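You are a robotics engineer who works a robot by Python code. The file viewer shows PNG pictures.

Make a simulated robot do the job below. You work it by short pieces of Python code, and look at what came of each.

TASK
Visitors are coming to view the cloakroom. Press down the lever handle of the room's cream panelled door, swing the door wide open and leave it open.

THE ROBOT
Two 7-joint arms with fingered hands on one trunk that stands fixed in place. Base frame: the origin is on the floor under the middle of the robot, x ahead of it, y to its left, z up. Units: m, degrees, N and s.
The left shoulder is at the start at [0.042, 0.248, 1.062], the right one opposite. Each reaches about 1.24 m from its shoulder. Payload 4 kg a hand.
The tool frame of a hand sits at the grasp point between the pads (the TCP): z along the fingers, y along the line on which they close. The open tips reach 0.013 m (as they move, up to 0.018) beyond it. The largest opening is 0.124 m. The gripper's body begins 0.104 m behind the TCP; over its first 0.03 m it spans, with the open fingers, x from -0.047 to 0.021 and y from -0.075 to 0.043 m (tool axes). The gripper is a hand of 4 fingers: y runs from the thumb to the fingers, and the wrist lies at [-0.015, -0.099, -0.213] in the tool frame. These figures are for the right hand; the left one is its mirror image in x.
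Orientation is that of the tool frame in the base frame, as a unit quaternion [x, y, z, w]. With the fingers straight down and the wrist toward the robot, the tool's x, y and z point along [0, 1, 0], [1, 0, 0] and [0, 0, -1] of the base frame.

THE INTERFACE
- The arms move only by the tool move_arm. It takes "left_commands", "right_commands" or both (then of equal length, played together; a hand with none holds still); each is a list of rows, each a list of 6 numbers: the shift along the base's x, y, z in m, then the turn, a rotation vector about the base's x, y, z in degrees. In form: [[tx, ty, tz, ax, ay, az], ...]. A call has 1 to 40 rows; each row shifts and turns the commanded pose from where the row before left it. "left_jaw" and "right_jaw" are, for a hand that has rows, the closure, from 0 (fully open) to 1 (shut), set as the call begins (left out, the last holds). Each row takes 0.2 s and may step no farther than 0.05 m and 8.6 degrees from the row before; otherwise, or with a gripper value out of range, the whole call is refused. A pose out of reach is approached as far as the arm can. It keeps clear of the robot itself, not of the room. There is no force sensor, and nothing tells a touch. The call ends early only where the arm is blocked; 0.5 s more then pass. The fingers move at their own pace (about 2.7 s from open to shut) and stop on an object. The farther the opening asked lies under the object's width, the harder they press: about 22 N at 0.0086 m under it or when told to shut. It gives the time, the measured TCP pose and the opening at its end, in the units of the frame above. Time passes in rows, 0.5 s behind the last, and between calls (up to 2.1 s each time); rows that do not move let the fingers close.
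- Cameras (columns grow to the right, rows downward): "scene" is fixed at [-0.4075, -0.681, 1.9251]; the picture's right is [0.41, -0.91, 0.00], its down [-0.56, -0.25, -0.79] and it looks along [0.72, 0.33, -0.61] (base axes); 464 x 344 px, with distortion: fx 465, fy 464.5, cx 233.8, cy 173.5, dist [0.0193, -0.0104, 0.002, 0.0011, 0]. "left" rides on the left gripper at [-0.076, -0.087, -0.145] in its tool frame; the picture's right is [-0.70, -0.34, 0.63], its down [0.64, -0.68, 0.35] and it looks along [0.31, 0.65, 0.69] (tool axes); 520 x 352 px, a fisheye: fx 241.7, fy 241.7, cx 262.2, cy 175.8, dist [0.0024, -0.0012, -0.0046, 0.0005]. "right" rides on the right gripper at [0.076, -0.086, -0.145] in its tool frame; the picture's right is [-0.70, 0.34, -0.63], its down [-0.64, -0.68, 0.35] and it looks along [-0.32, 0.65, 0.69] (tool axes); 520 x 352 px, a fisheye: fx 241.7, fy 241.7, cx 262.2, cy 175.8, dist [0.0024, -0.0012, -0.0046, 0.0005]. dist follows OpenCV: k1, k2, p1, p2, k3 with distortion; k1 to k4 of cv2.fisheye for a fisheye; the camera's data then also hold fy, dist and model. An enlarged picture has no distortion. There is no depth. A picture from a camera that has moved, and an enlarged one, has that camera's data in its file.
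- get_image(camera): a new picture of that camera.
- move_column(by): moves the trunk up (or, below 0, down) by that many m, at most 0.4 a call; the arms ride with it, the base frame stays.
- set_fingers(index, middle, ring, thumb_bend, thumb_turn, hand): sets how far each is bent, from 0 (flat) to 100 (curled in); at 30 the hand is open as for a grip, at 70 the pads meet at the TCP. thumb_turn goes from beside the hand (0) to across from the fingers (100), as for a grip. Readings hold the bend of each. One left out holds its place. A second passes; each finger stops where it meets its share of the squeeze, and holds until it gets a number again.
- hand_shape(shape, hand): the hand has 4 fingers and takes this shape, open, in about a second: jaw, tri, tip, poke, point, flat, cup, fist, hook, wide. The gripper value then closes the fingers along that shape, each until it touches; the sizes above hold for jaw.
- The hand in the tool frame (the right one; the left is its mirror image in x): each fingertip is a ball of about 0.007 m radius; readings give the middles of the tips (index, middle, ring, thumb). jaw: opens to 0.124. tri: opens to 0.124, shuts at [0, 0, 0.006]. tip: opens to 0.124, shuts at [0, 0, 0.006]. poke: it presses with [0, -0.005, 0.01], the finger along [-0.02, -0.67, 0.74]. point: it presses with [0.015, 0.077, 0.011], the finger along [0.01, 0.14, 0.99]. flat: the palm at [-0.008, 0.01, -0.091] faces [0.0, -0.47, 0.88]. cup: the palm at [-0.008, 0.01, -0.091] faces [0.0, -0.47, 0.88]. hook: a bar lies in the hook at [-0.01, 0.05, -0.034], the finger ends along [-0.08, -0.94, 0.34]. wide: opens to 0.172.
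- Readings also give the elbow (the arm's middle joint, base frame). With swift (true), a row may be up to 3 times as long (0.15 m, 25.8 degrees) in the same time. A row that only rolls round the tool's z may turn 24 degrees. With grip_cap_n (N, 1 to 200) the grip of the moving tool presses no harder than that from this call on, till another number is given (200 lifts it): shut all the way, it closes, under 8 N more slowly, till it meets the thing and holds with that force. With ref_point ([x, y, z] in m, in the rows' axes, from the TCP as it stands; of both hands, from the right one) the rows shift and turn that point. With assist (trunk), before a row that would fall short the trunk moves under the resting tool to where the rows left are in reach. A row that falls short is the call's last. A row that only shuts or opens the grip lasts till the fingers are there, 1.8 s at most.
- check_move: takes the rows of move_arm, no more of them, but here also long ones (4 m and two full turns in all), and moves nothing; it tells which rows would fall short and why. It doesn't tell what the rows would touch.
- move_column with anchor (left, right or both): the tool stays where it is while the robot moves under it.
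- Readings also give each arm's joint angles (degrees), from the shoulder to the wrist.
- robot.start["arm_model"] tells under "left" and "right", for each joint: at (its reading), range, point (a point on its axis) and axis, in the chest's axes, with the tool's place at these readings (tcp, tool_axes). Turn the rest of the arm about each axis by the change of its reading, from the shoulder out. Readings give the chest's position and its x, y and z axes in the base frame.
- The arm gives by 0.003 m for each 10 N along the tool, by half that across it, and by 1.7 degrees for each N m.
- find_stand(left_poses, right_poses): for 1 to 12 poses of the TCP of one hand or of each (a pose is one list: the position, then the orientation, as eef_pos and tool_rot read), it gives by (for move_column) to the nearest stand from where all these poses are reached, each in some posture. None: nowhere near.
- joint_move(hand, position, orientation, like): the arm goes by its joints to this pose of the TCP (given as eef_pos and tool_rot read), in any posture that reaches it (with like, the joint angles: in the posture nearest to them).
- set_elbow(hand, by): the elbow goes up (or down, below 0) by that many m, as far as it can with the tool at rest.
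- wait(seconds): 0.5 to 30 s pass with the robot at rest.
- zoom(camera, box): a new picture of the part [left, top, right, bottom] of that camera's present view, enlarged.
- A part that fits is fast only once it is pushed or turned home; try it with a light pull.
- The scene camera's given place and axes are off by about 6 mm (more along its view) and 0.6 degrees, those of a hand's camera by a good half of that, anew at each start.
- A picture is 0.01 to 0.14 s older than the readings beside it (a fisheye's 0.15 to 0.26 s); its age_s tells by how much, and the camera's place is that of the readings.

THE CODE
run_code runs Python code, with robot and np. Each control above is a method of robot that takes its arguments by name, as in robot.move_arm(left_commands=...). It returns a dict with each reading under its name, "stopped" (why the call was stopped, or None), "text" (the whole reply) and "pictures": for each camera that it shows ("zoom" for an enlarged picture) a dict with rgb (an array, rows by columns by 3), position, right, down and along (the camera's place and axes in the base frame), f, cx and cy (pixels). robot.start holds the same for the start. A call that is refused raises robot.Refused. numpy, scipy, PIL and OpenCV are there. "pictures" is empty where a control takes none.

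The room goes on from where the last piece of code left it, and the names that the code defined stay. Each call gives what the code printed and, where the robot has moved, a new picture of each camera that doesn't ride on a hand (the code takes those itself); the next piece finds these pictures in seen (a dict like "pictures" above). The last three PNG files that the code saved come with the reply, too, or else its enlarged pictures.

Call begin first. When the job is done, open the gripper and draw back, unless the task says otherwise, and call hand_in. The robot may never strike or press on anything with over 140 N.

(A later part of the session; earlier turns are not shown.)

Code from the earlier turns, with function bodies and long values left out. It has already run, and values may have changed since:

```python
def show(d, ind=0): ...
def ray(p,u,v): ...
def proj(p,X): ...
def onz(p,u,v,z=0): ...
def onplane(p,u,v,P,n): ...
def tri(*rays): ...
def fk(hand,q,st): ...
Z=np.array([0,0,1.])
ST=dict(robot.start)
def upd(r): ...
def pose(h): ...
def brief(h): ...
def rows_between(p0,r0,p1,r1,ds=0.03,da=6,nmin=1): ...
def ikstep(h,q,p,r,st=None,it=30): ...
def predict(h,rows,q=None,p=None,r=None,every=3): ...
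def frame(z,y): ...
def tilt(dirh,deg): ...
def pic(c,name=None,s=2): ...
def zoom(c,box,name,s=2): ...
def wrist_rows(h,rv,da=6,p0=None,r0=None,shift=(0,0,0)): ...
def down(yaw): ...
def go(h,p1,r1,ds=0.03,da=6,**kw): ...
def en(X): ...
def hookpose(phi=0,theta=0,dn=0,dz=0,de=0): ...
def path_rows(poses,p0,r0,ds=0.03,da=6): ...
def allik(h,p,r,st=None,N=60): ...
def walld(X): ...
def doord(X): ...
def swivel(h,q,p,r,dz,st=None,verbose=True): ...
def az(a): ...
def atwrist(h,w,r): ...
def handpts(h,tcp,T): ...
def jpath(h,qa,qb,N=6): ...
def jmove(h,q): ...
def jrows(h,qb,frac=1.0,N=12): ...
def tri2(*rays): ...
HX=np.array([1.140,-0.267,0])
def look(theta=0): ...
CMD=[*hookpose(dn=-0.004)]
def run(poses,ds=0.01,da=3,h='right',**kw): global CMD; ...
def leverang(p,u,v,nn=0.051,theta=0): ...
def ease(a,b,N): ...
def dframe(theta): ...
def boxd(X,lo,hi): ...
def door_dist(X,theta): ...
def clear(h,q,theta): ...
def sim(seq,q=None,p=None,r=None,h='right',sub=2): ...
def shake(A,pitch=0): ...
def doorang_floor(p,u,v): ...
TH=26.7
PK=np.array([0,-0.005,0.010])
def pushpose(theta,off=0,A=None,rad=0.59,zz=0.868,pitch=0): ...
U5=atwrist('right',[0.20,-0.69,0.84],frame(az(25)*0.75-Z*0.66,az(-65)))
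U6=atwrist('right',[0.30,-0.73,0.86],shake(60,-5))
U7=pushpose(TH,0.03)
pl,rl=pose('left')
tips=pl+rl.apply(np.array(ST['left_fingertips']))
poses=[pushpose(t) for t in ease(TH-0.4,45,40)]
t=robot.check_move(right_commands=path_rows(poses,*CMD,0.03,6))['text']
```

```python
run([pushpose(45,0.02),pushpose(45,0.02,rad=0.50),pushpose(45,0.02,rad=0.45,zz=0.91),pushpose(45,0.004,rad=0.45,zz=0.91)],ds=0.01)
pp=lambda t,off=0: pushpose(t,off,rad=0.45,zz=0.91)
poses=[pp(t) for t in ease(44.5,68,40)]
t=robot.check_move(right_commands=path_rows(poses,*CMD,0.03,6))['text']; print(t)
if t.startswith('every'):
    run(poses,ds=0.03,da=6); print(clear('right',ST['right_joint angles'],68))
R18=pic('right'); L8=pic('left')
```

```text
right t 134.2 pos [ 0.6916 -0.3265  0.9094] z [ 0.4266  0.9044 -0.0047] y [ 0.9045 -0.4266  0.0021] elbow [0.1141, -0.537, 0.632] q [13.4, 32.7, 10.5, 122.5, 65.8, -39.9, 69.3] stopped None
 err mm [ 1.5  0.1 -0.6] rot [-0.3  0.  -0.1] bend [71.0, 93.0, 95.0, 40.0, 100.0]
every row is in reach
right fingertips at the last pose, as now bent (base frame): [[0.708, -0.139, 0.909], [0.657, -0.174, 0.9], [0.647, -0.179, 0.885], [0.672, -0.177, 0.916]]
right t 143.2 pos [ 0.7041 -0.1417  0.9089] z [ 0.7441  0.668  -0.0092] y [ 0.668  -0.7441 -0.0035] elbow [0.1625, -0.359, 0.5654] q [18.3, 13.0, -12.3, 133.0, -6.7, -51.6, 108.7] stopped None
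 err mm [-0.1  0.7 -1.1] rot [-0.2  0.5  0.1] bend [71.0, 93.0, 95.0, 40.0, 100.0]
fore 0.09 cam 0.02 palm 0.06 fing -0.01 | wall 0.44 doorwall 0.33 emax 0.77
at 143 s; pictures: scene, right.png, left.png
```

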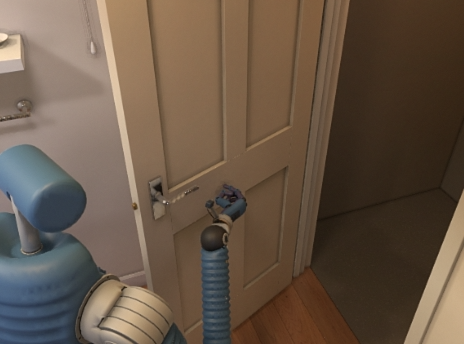

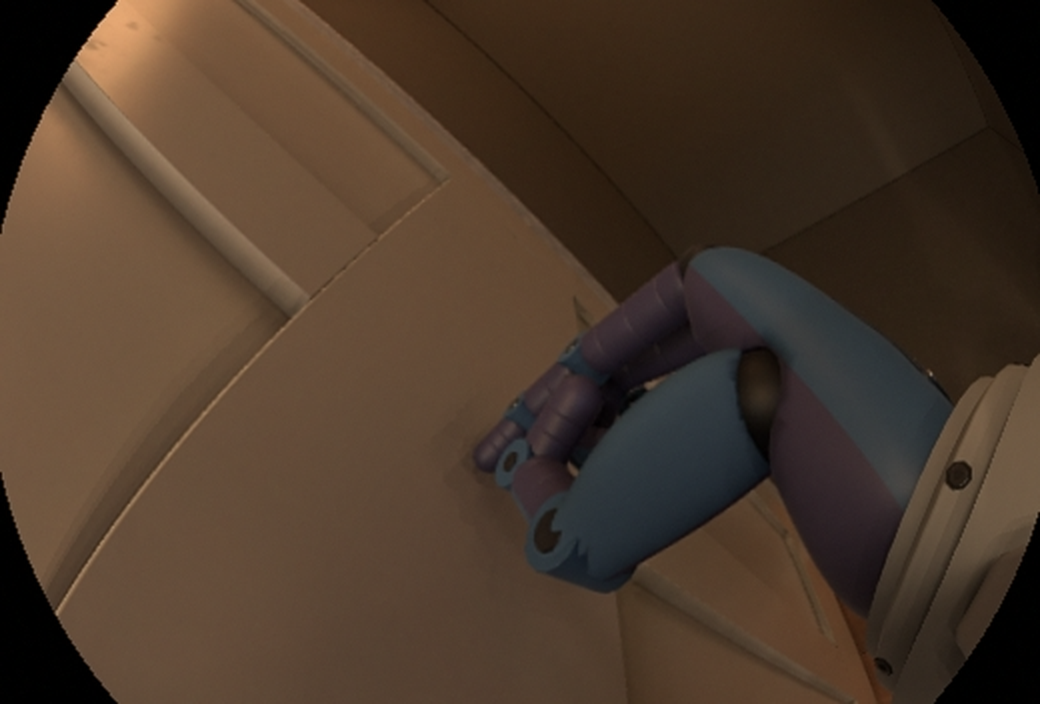

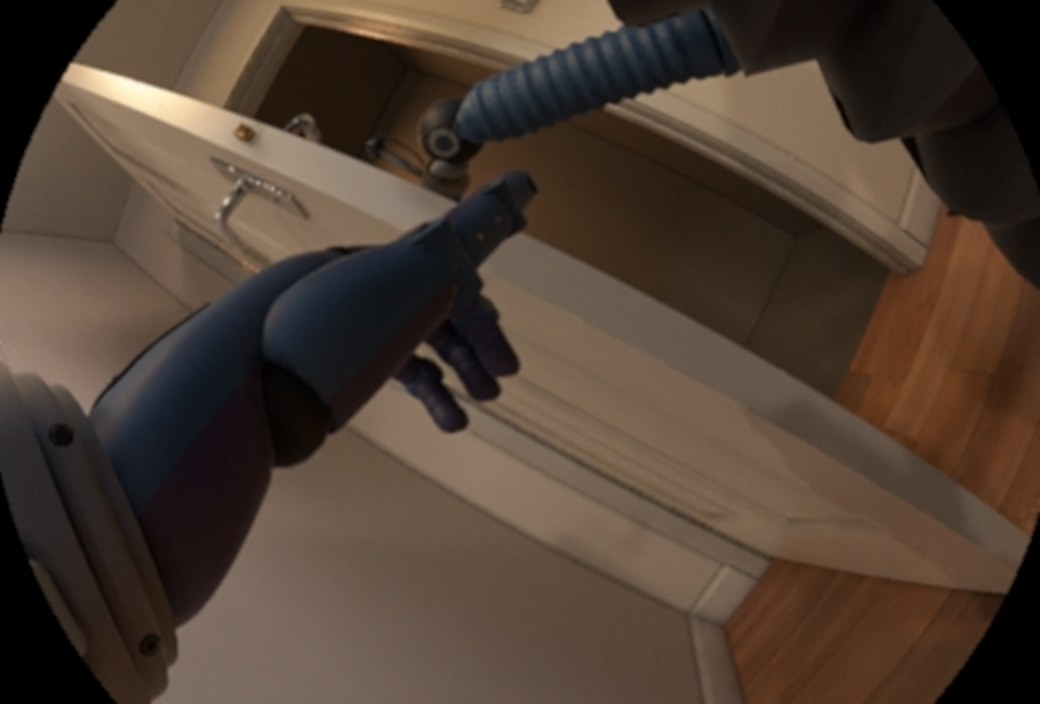

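```python
poses=[pp(t) for t in ease(68,86,40)]
t=robot.check_move(right_commands=path_rows(poses,*CMD,0.03,6))['text']; print(t)
if t.startswith('every'):
    run(poses,ds=0.03,da=6); print(clear('right',ST['right_joint angles'],86))
R19=pic('right'); L9=pic('left'); S3=pic('scene')
```

```text
every row is in reach
right fingertips at the last pose, as now bent (base frame): [[0.769, -0.012, 0.909], [0.71, -0.029, 0.9], [0.698, -0.031, 0.885], [0.723, -0.037, 0.916]]
right t 151.7 pos [ 0.7629 -0.0123  0.9086] z [ 0.9153  0.4027 -0.0036] y [ 0.4027 -0.9153  0.0036] elbow [0.3022, -0.3323, 0.6167] q [36.0, 11.7, -40.7, 120.0, -43.4, -75.4, 138.8] stopped None
 err mm [-1.1  1.5 -1.4] rot [-0.3  0.1 -0.1] bend [71.0, 93.0, 95.0, 40.0, 100.0]
fore 0.09 cam 0.02 palm 0.06 fing -0.01 | wall 0.31 doorwall 0.40 emax 0.65
at 152 s; pictures: scene, right.png, left.png, scene.png
```

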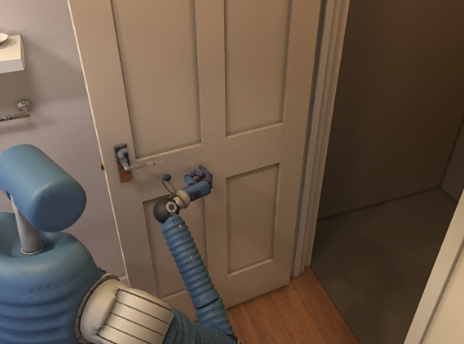

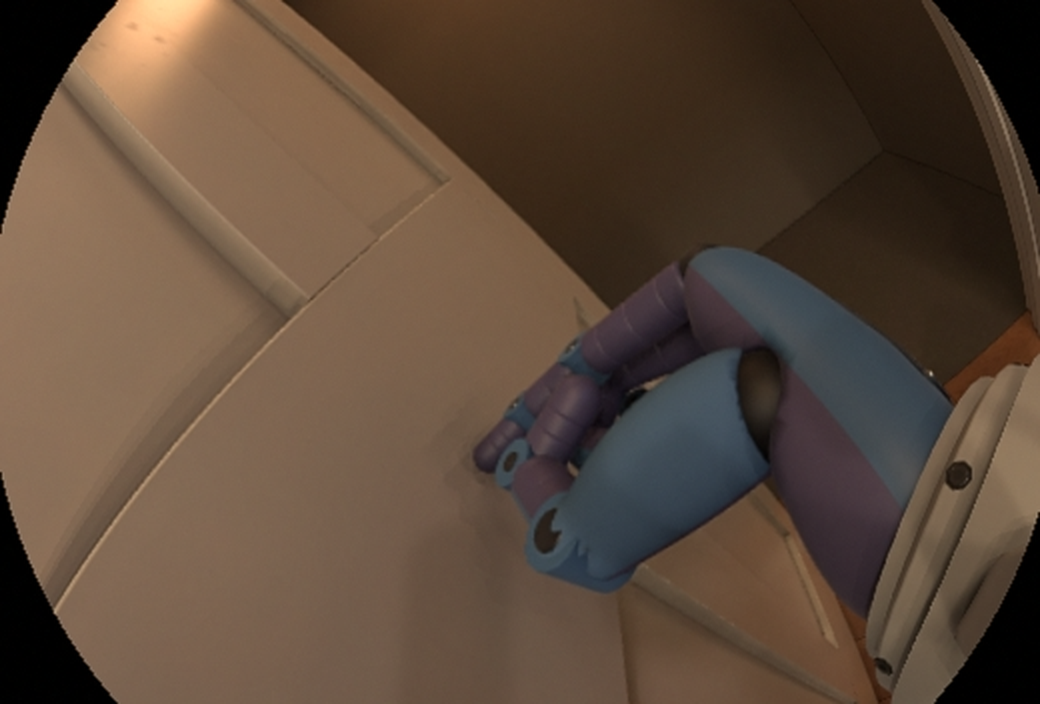

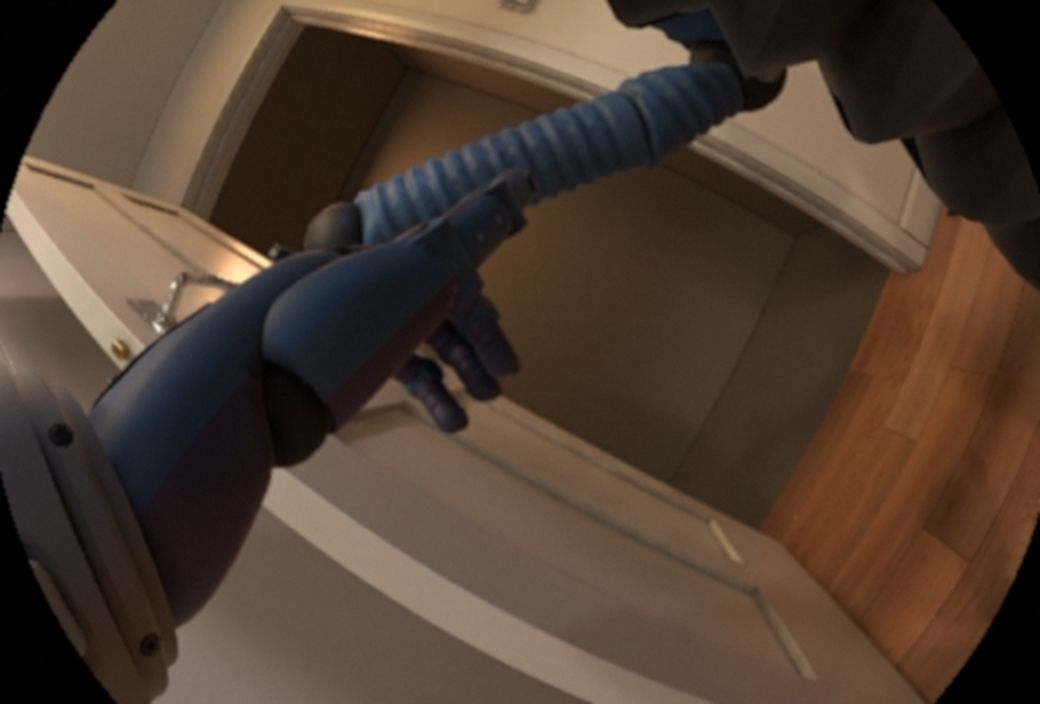

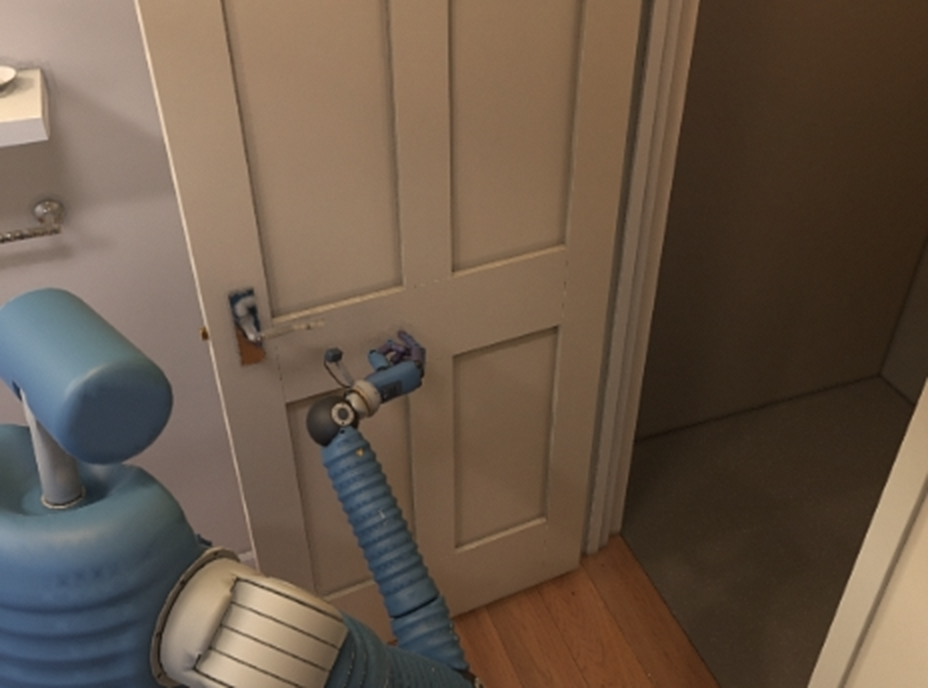

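```python
run([pp(t) for t in ease(86,89.5,16)],ds=0.03,da=6)
run([pp(89.5,0.06)],ds=0.012)
B=atwrist('right',[0.46,-0.30,0.88],shake(25))
q,p,r=sim([('B',B,89.5)],sub=3)
rows=path_rows([B],*CMD,0.02,4); t=robot.check_move(right_commands=rows)['text']; print(t)
if t.startswith('every'):
    run([B],ds=0.02,da=4); print(clear('right',ST['right_joint angles'],89.5))
    upd(robot.hand_shape(shape='jaw',hand='right')); upd(robot.hand_shape(shape='jaw',hand='left'))
S4=pic('scene','z1')
upd(robot.wait(seconds=10))
S5=pic('scene','z2'); R20=pic('right')
print(ST['right_grip_width'],ST['left_grip_width'])
```

```text
right t 155.2 pos [0.7808 0.0086 0.9093] z [ 0.938   0.3466 -0.0063] y [ 0.3467 -0.938   0.0032] elbow [0.3191, -0.298, 0.6231] q [38.0, 8.0, -42.2, 115.7, -47.8, -78.2, 139.9] stopped None
 err mm [ 0.6 -0.1 -0.7] rot [-0.3  0.3 -0. ] bend [71.0, 93.0, 95.0, 40.0, 100.0]
right t 156.9 pos [ 0.7361 -0.0333  0.9095] z [ 0.9385  0.3453 -0.0066] y [ 0.3454 -0.9385  0.0046] elbow [0.2859, -0.3345, 0.6074] q [34.1, 12.4, -41.0, 123.4, -46.6, -79.4, 138.4] stopped None
 err mm [-1.8  0.7 -0.5] rot [-0.4  0.3 -0.1] bend [71.0, 93.0, 95.0, 40.0, 100.0]
B [ 29.  23. -34. 129. -38. -74. 140.] el [ 0.24 -0.43  0.62] wr [ 0.49 -0.12  0.89] e0.000 fore 0.21 cam 0.17 palm 0.20 fing 0.13 | wall 0.42 doorwall 0.34 emax 0.77
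B [ 25.  32. -27. 132. -31. -69. 143.] el [ 0.19 -0.5   0.64] wr [ 0.47 -0.2   0.89] e0.000 fore 0.28 cam 0.25 palm 0.26 fing 0.19 | wall 0.48 doorwall 0.29 emax 0.85
B [ 17.  43. -18. 133. -23. -61. 149.] el [ 0.13 -0.59  0.69] wr [ 0.46 -0.3   0.88] e0.000 fore 0.38 cam 0.35 palm 0.34 fing 0.27 | wall 0.56 doorwall 0.23 emax 0.96
every row is in reach
right fingertips at the last pose, as now bent (base frame): [[0.699, -0.298, 0.893], [0.641, -0.316, 0.884], [0.629, -0.318, 0.869], [0.654, -0.324, 0.9]]
right t 160.8 pos [ 0.6961 -0.2995  0.892 ] z [ 0.9058  0.4237 -0.0011] y [ 0.4237 -0.9058 -0.0017] elbow [0.1331, -0.5937, 0.6796] q [17.5, 42.4, -18.0, 134.2, -23.5, -61.7, 148.3] stopped None
 err mm [ 1.2  0.2 -3. ] rot [0.1 0.1 0.1] bend [71.0, 93.0, 95.0, 40.0, 100.0]
fore 0.37 cam 0.34 palm 0.34 fing 0.27 | wall 0.56 doorwall 0.24 emax 0.95
0.1241 0.1179
at 173 s; pictures: scene, z1.png, z2.png, right.png
```

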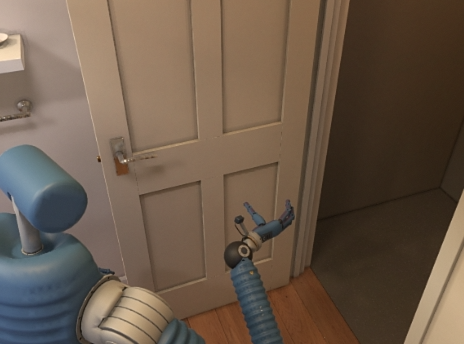

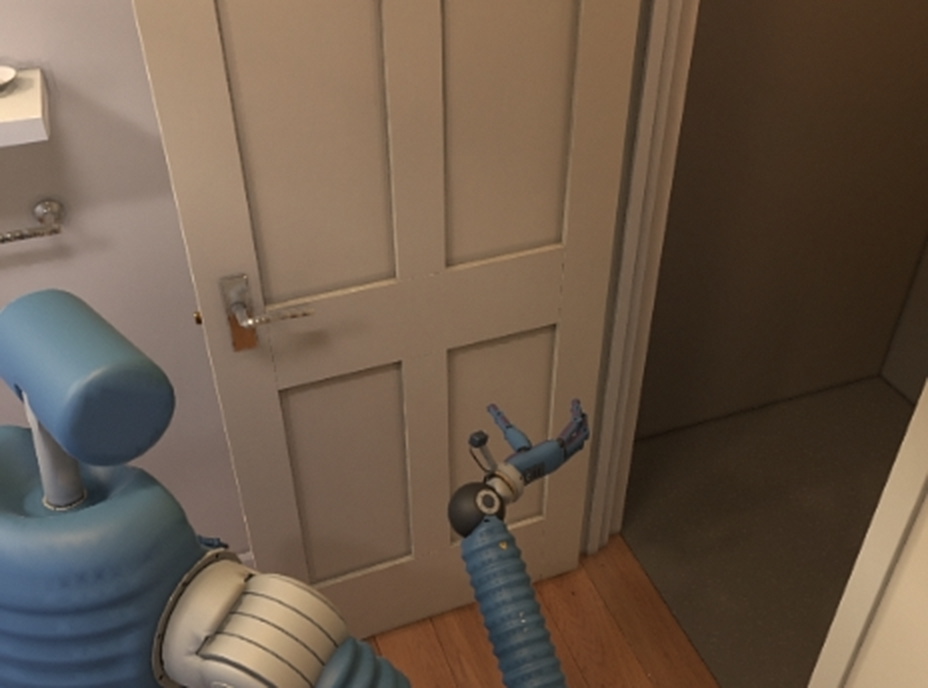

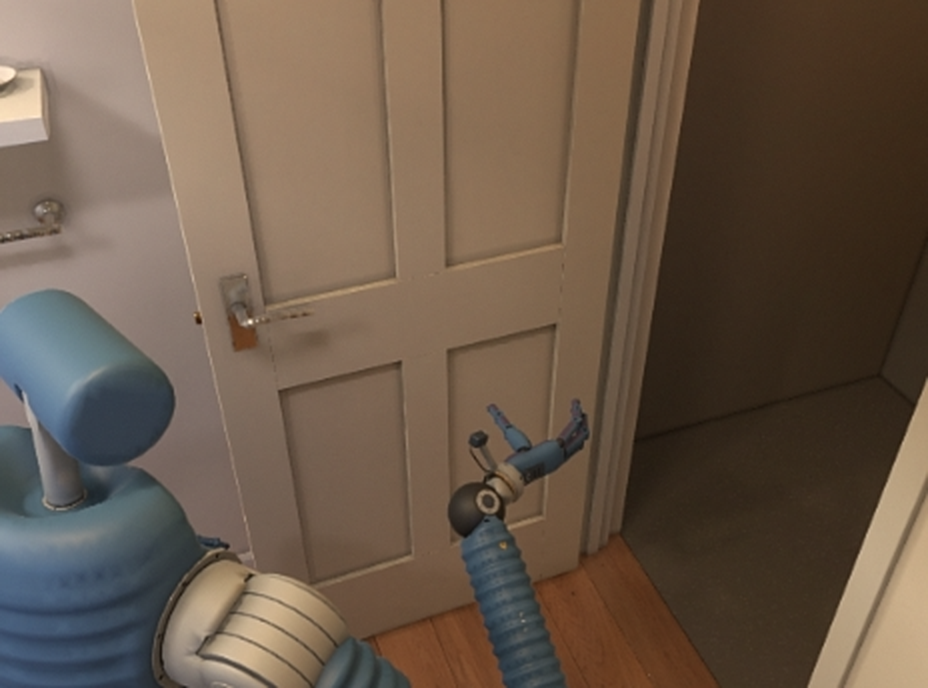

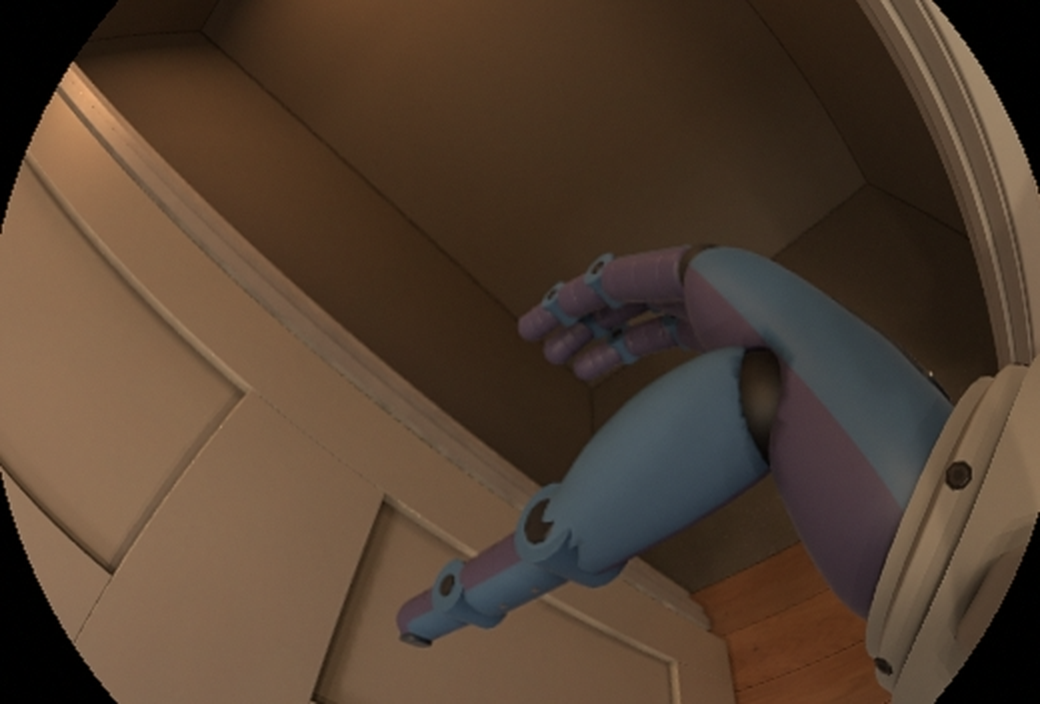

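```python
a_=onz(S5,579/2,568/2,0.008); b_=onz(S5,366/2,638/2,0.008); d=b_-a_; print('door angle',224.8-np.degrees(np.arctan2(d[1],d[0])))
B2=atwrist('right',[0.22,-0.53,0.76],frame(az(10)*0.4-Z*0.9,az(-80)))
q,p,r=sim([('B2',B2,89.5)],sub=4)
rows=path_rows([B2],*CMD,0.02,4); t=robot.check_move(right_commands=rows)['text']; print(t)
if t.startswith('every'):
    run([B2],ds=0.02,da=4); print(clear('right',ST['right_joint angles'],89.5)); print(clear('left',ST['left_joint angles'],89.5))
upd(robot.wait(seconds=5))
S6=pic('scene','z1'); R21=pic('right')
print('wedge should be at px',proj(R21,[0.397,-0.852,0.01])*2)
```

```text
door angle 88.95646245581119
B2 [ -0.  56.  -8. 140. -14. -67. 149.] el [ 0.03 -0.67  0.76] wr [ 0.38 -0.36  0.86] e0.000 fore 0.47 cam 0.42 palm 0.45 fing 0.38 | wall 0.67 doorwall 0.24 emax 1.09
B2 [-27.  64.  10. 143.  -6. -68. 150.] el [-0.06 -0.72  0.86] wr [ 0.31 -0.42  0.84] e0.000 fore 0.55 cam 0.51 palm 0.56 fing 0.50 | wall 0.78 doorwall 0.25 emax 1.18
B2 [-51.  60.  26. 141.   1. -67. 140.] el [-0.15 -0.71  0.91] wr [ 0.26 -0.48  0.81] e0.000 fore 0.64 cam 0.60 palm 0.65 fing 0.63 | wall 0.91 doorwall 0.25 emax 1.24
B2 [-61.  58.  31. 135.   5. -67. 132.] el [-0.19 -0.7   0.95] wr [ 0.22 -0.53  0.76] e0.000 fore 0.72 cam 0.68 palm 0.73 fing 0.75 | wall 0.98 doorwall 0.25 emax 1.26
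every row is in reach
right fingertips at the last pose, as now bent (base frame): [[0.356, -0.676, 0.567], [0.341, -0.679, 0.56], [0.325, -0.683, 0.558], [0.324, -0.542, 0.567]]
right t 179.9 pos [ 0.3371 -0.6094  0.5678] z [ 0.4001  0.0731 -0.9135] y [ 0.1774 -0.9841 -0.001 ] elbow [-0.2341, -0.6428, 0.8639] q [-51.3, 47.6, 29.0, 135.3, 5.6, -68.6, 117.6] stopped None
 err mm [ 1.2  0.7 -3.7] rot [ 0.1 -0.   0.2] bend [30.0, 30.0, 30.0, 30.0, 98.0]
fore 0.72 cam 0.68 palm 0.73 fing 0.75 | wall 0.98 doorwall 0.25 emax 1.26
fore 0.31 cam 0.35 palm 0.21 fing 0.20 | wall 0.45 doorwall 0.86 emax 0.50
wedge should be at px [457.979  465.5534]
at 185 s; pictures: scene, z1.png, right.png
```

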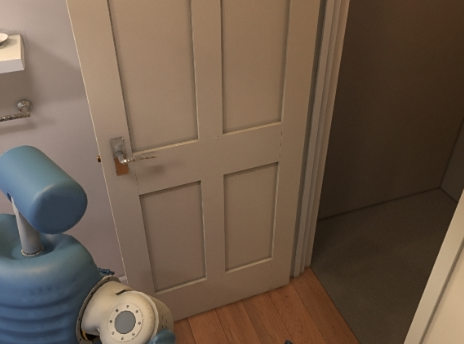

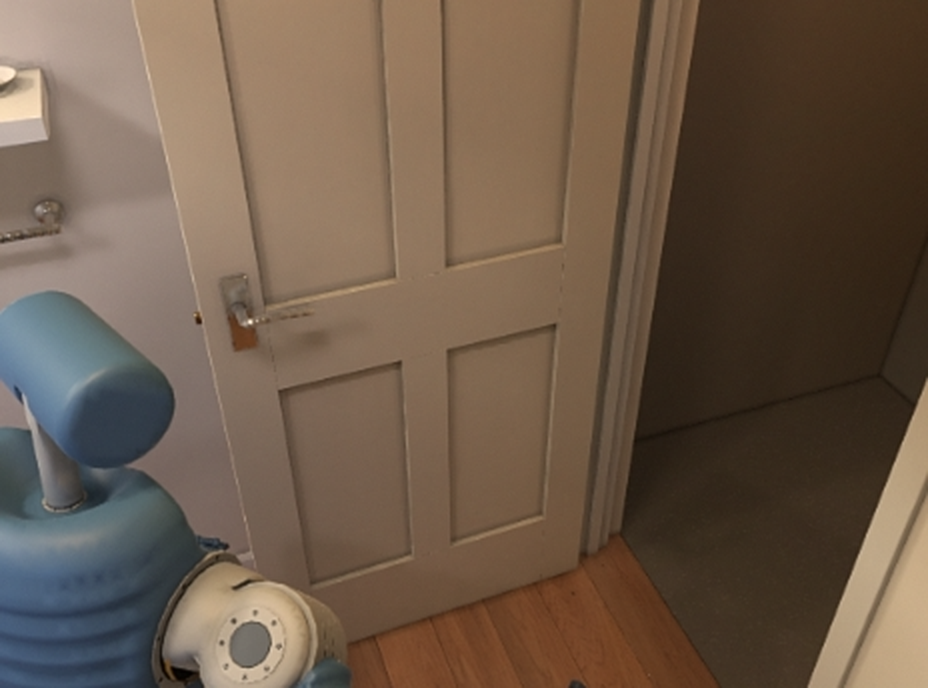

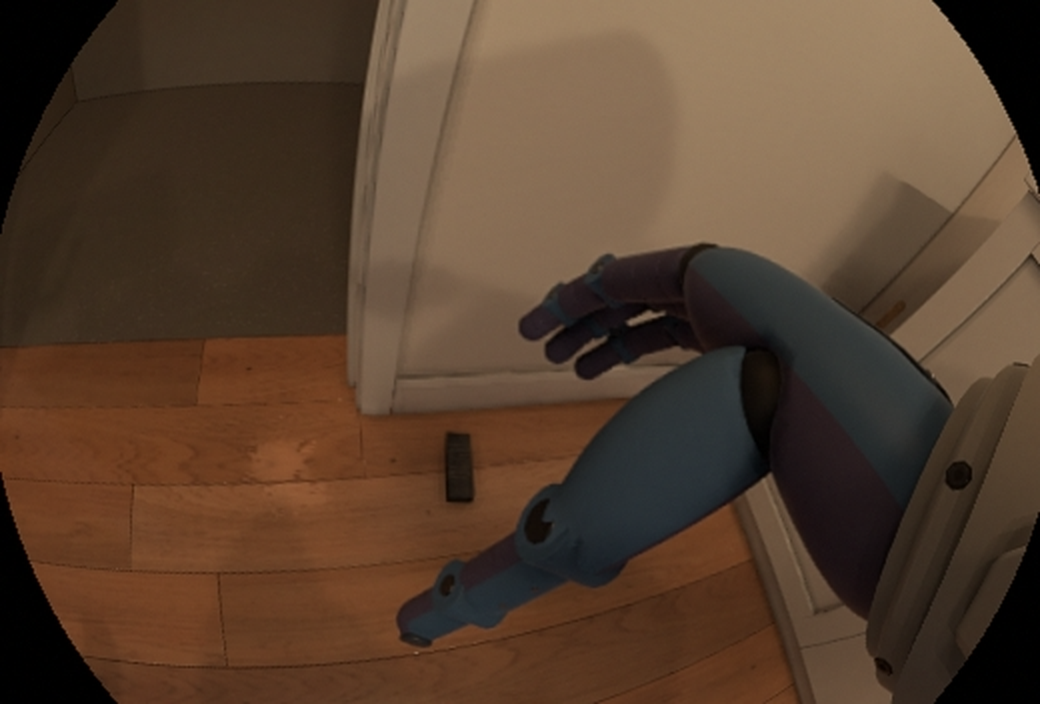

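Request:
hand_in()

```text
Handed in.
```

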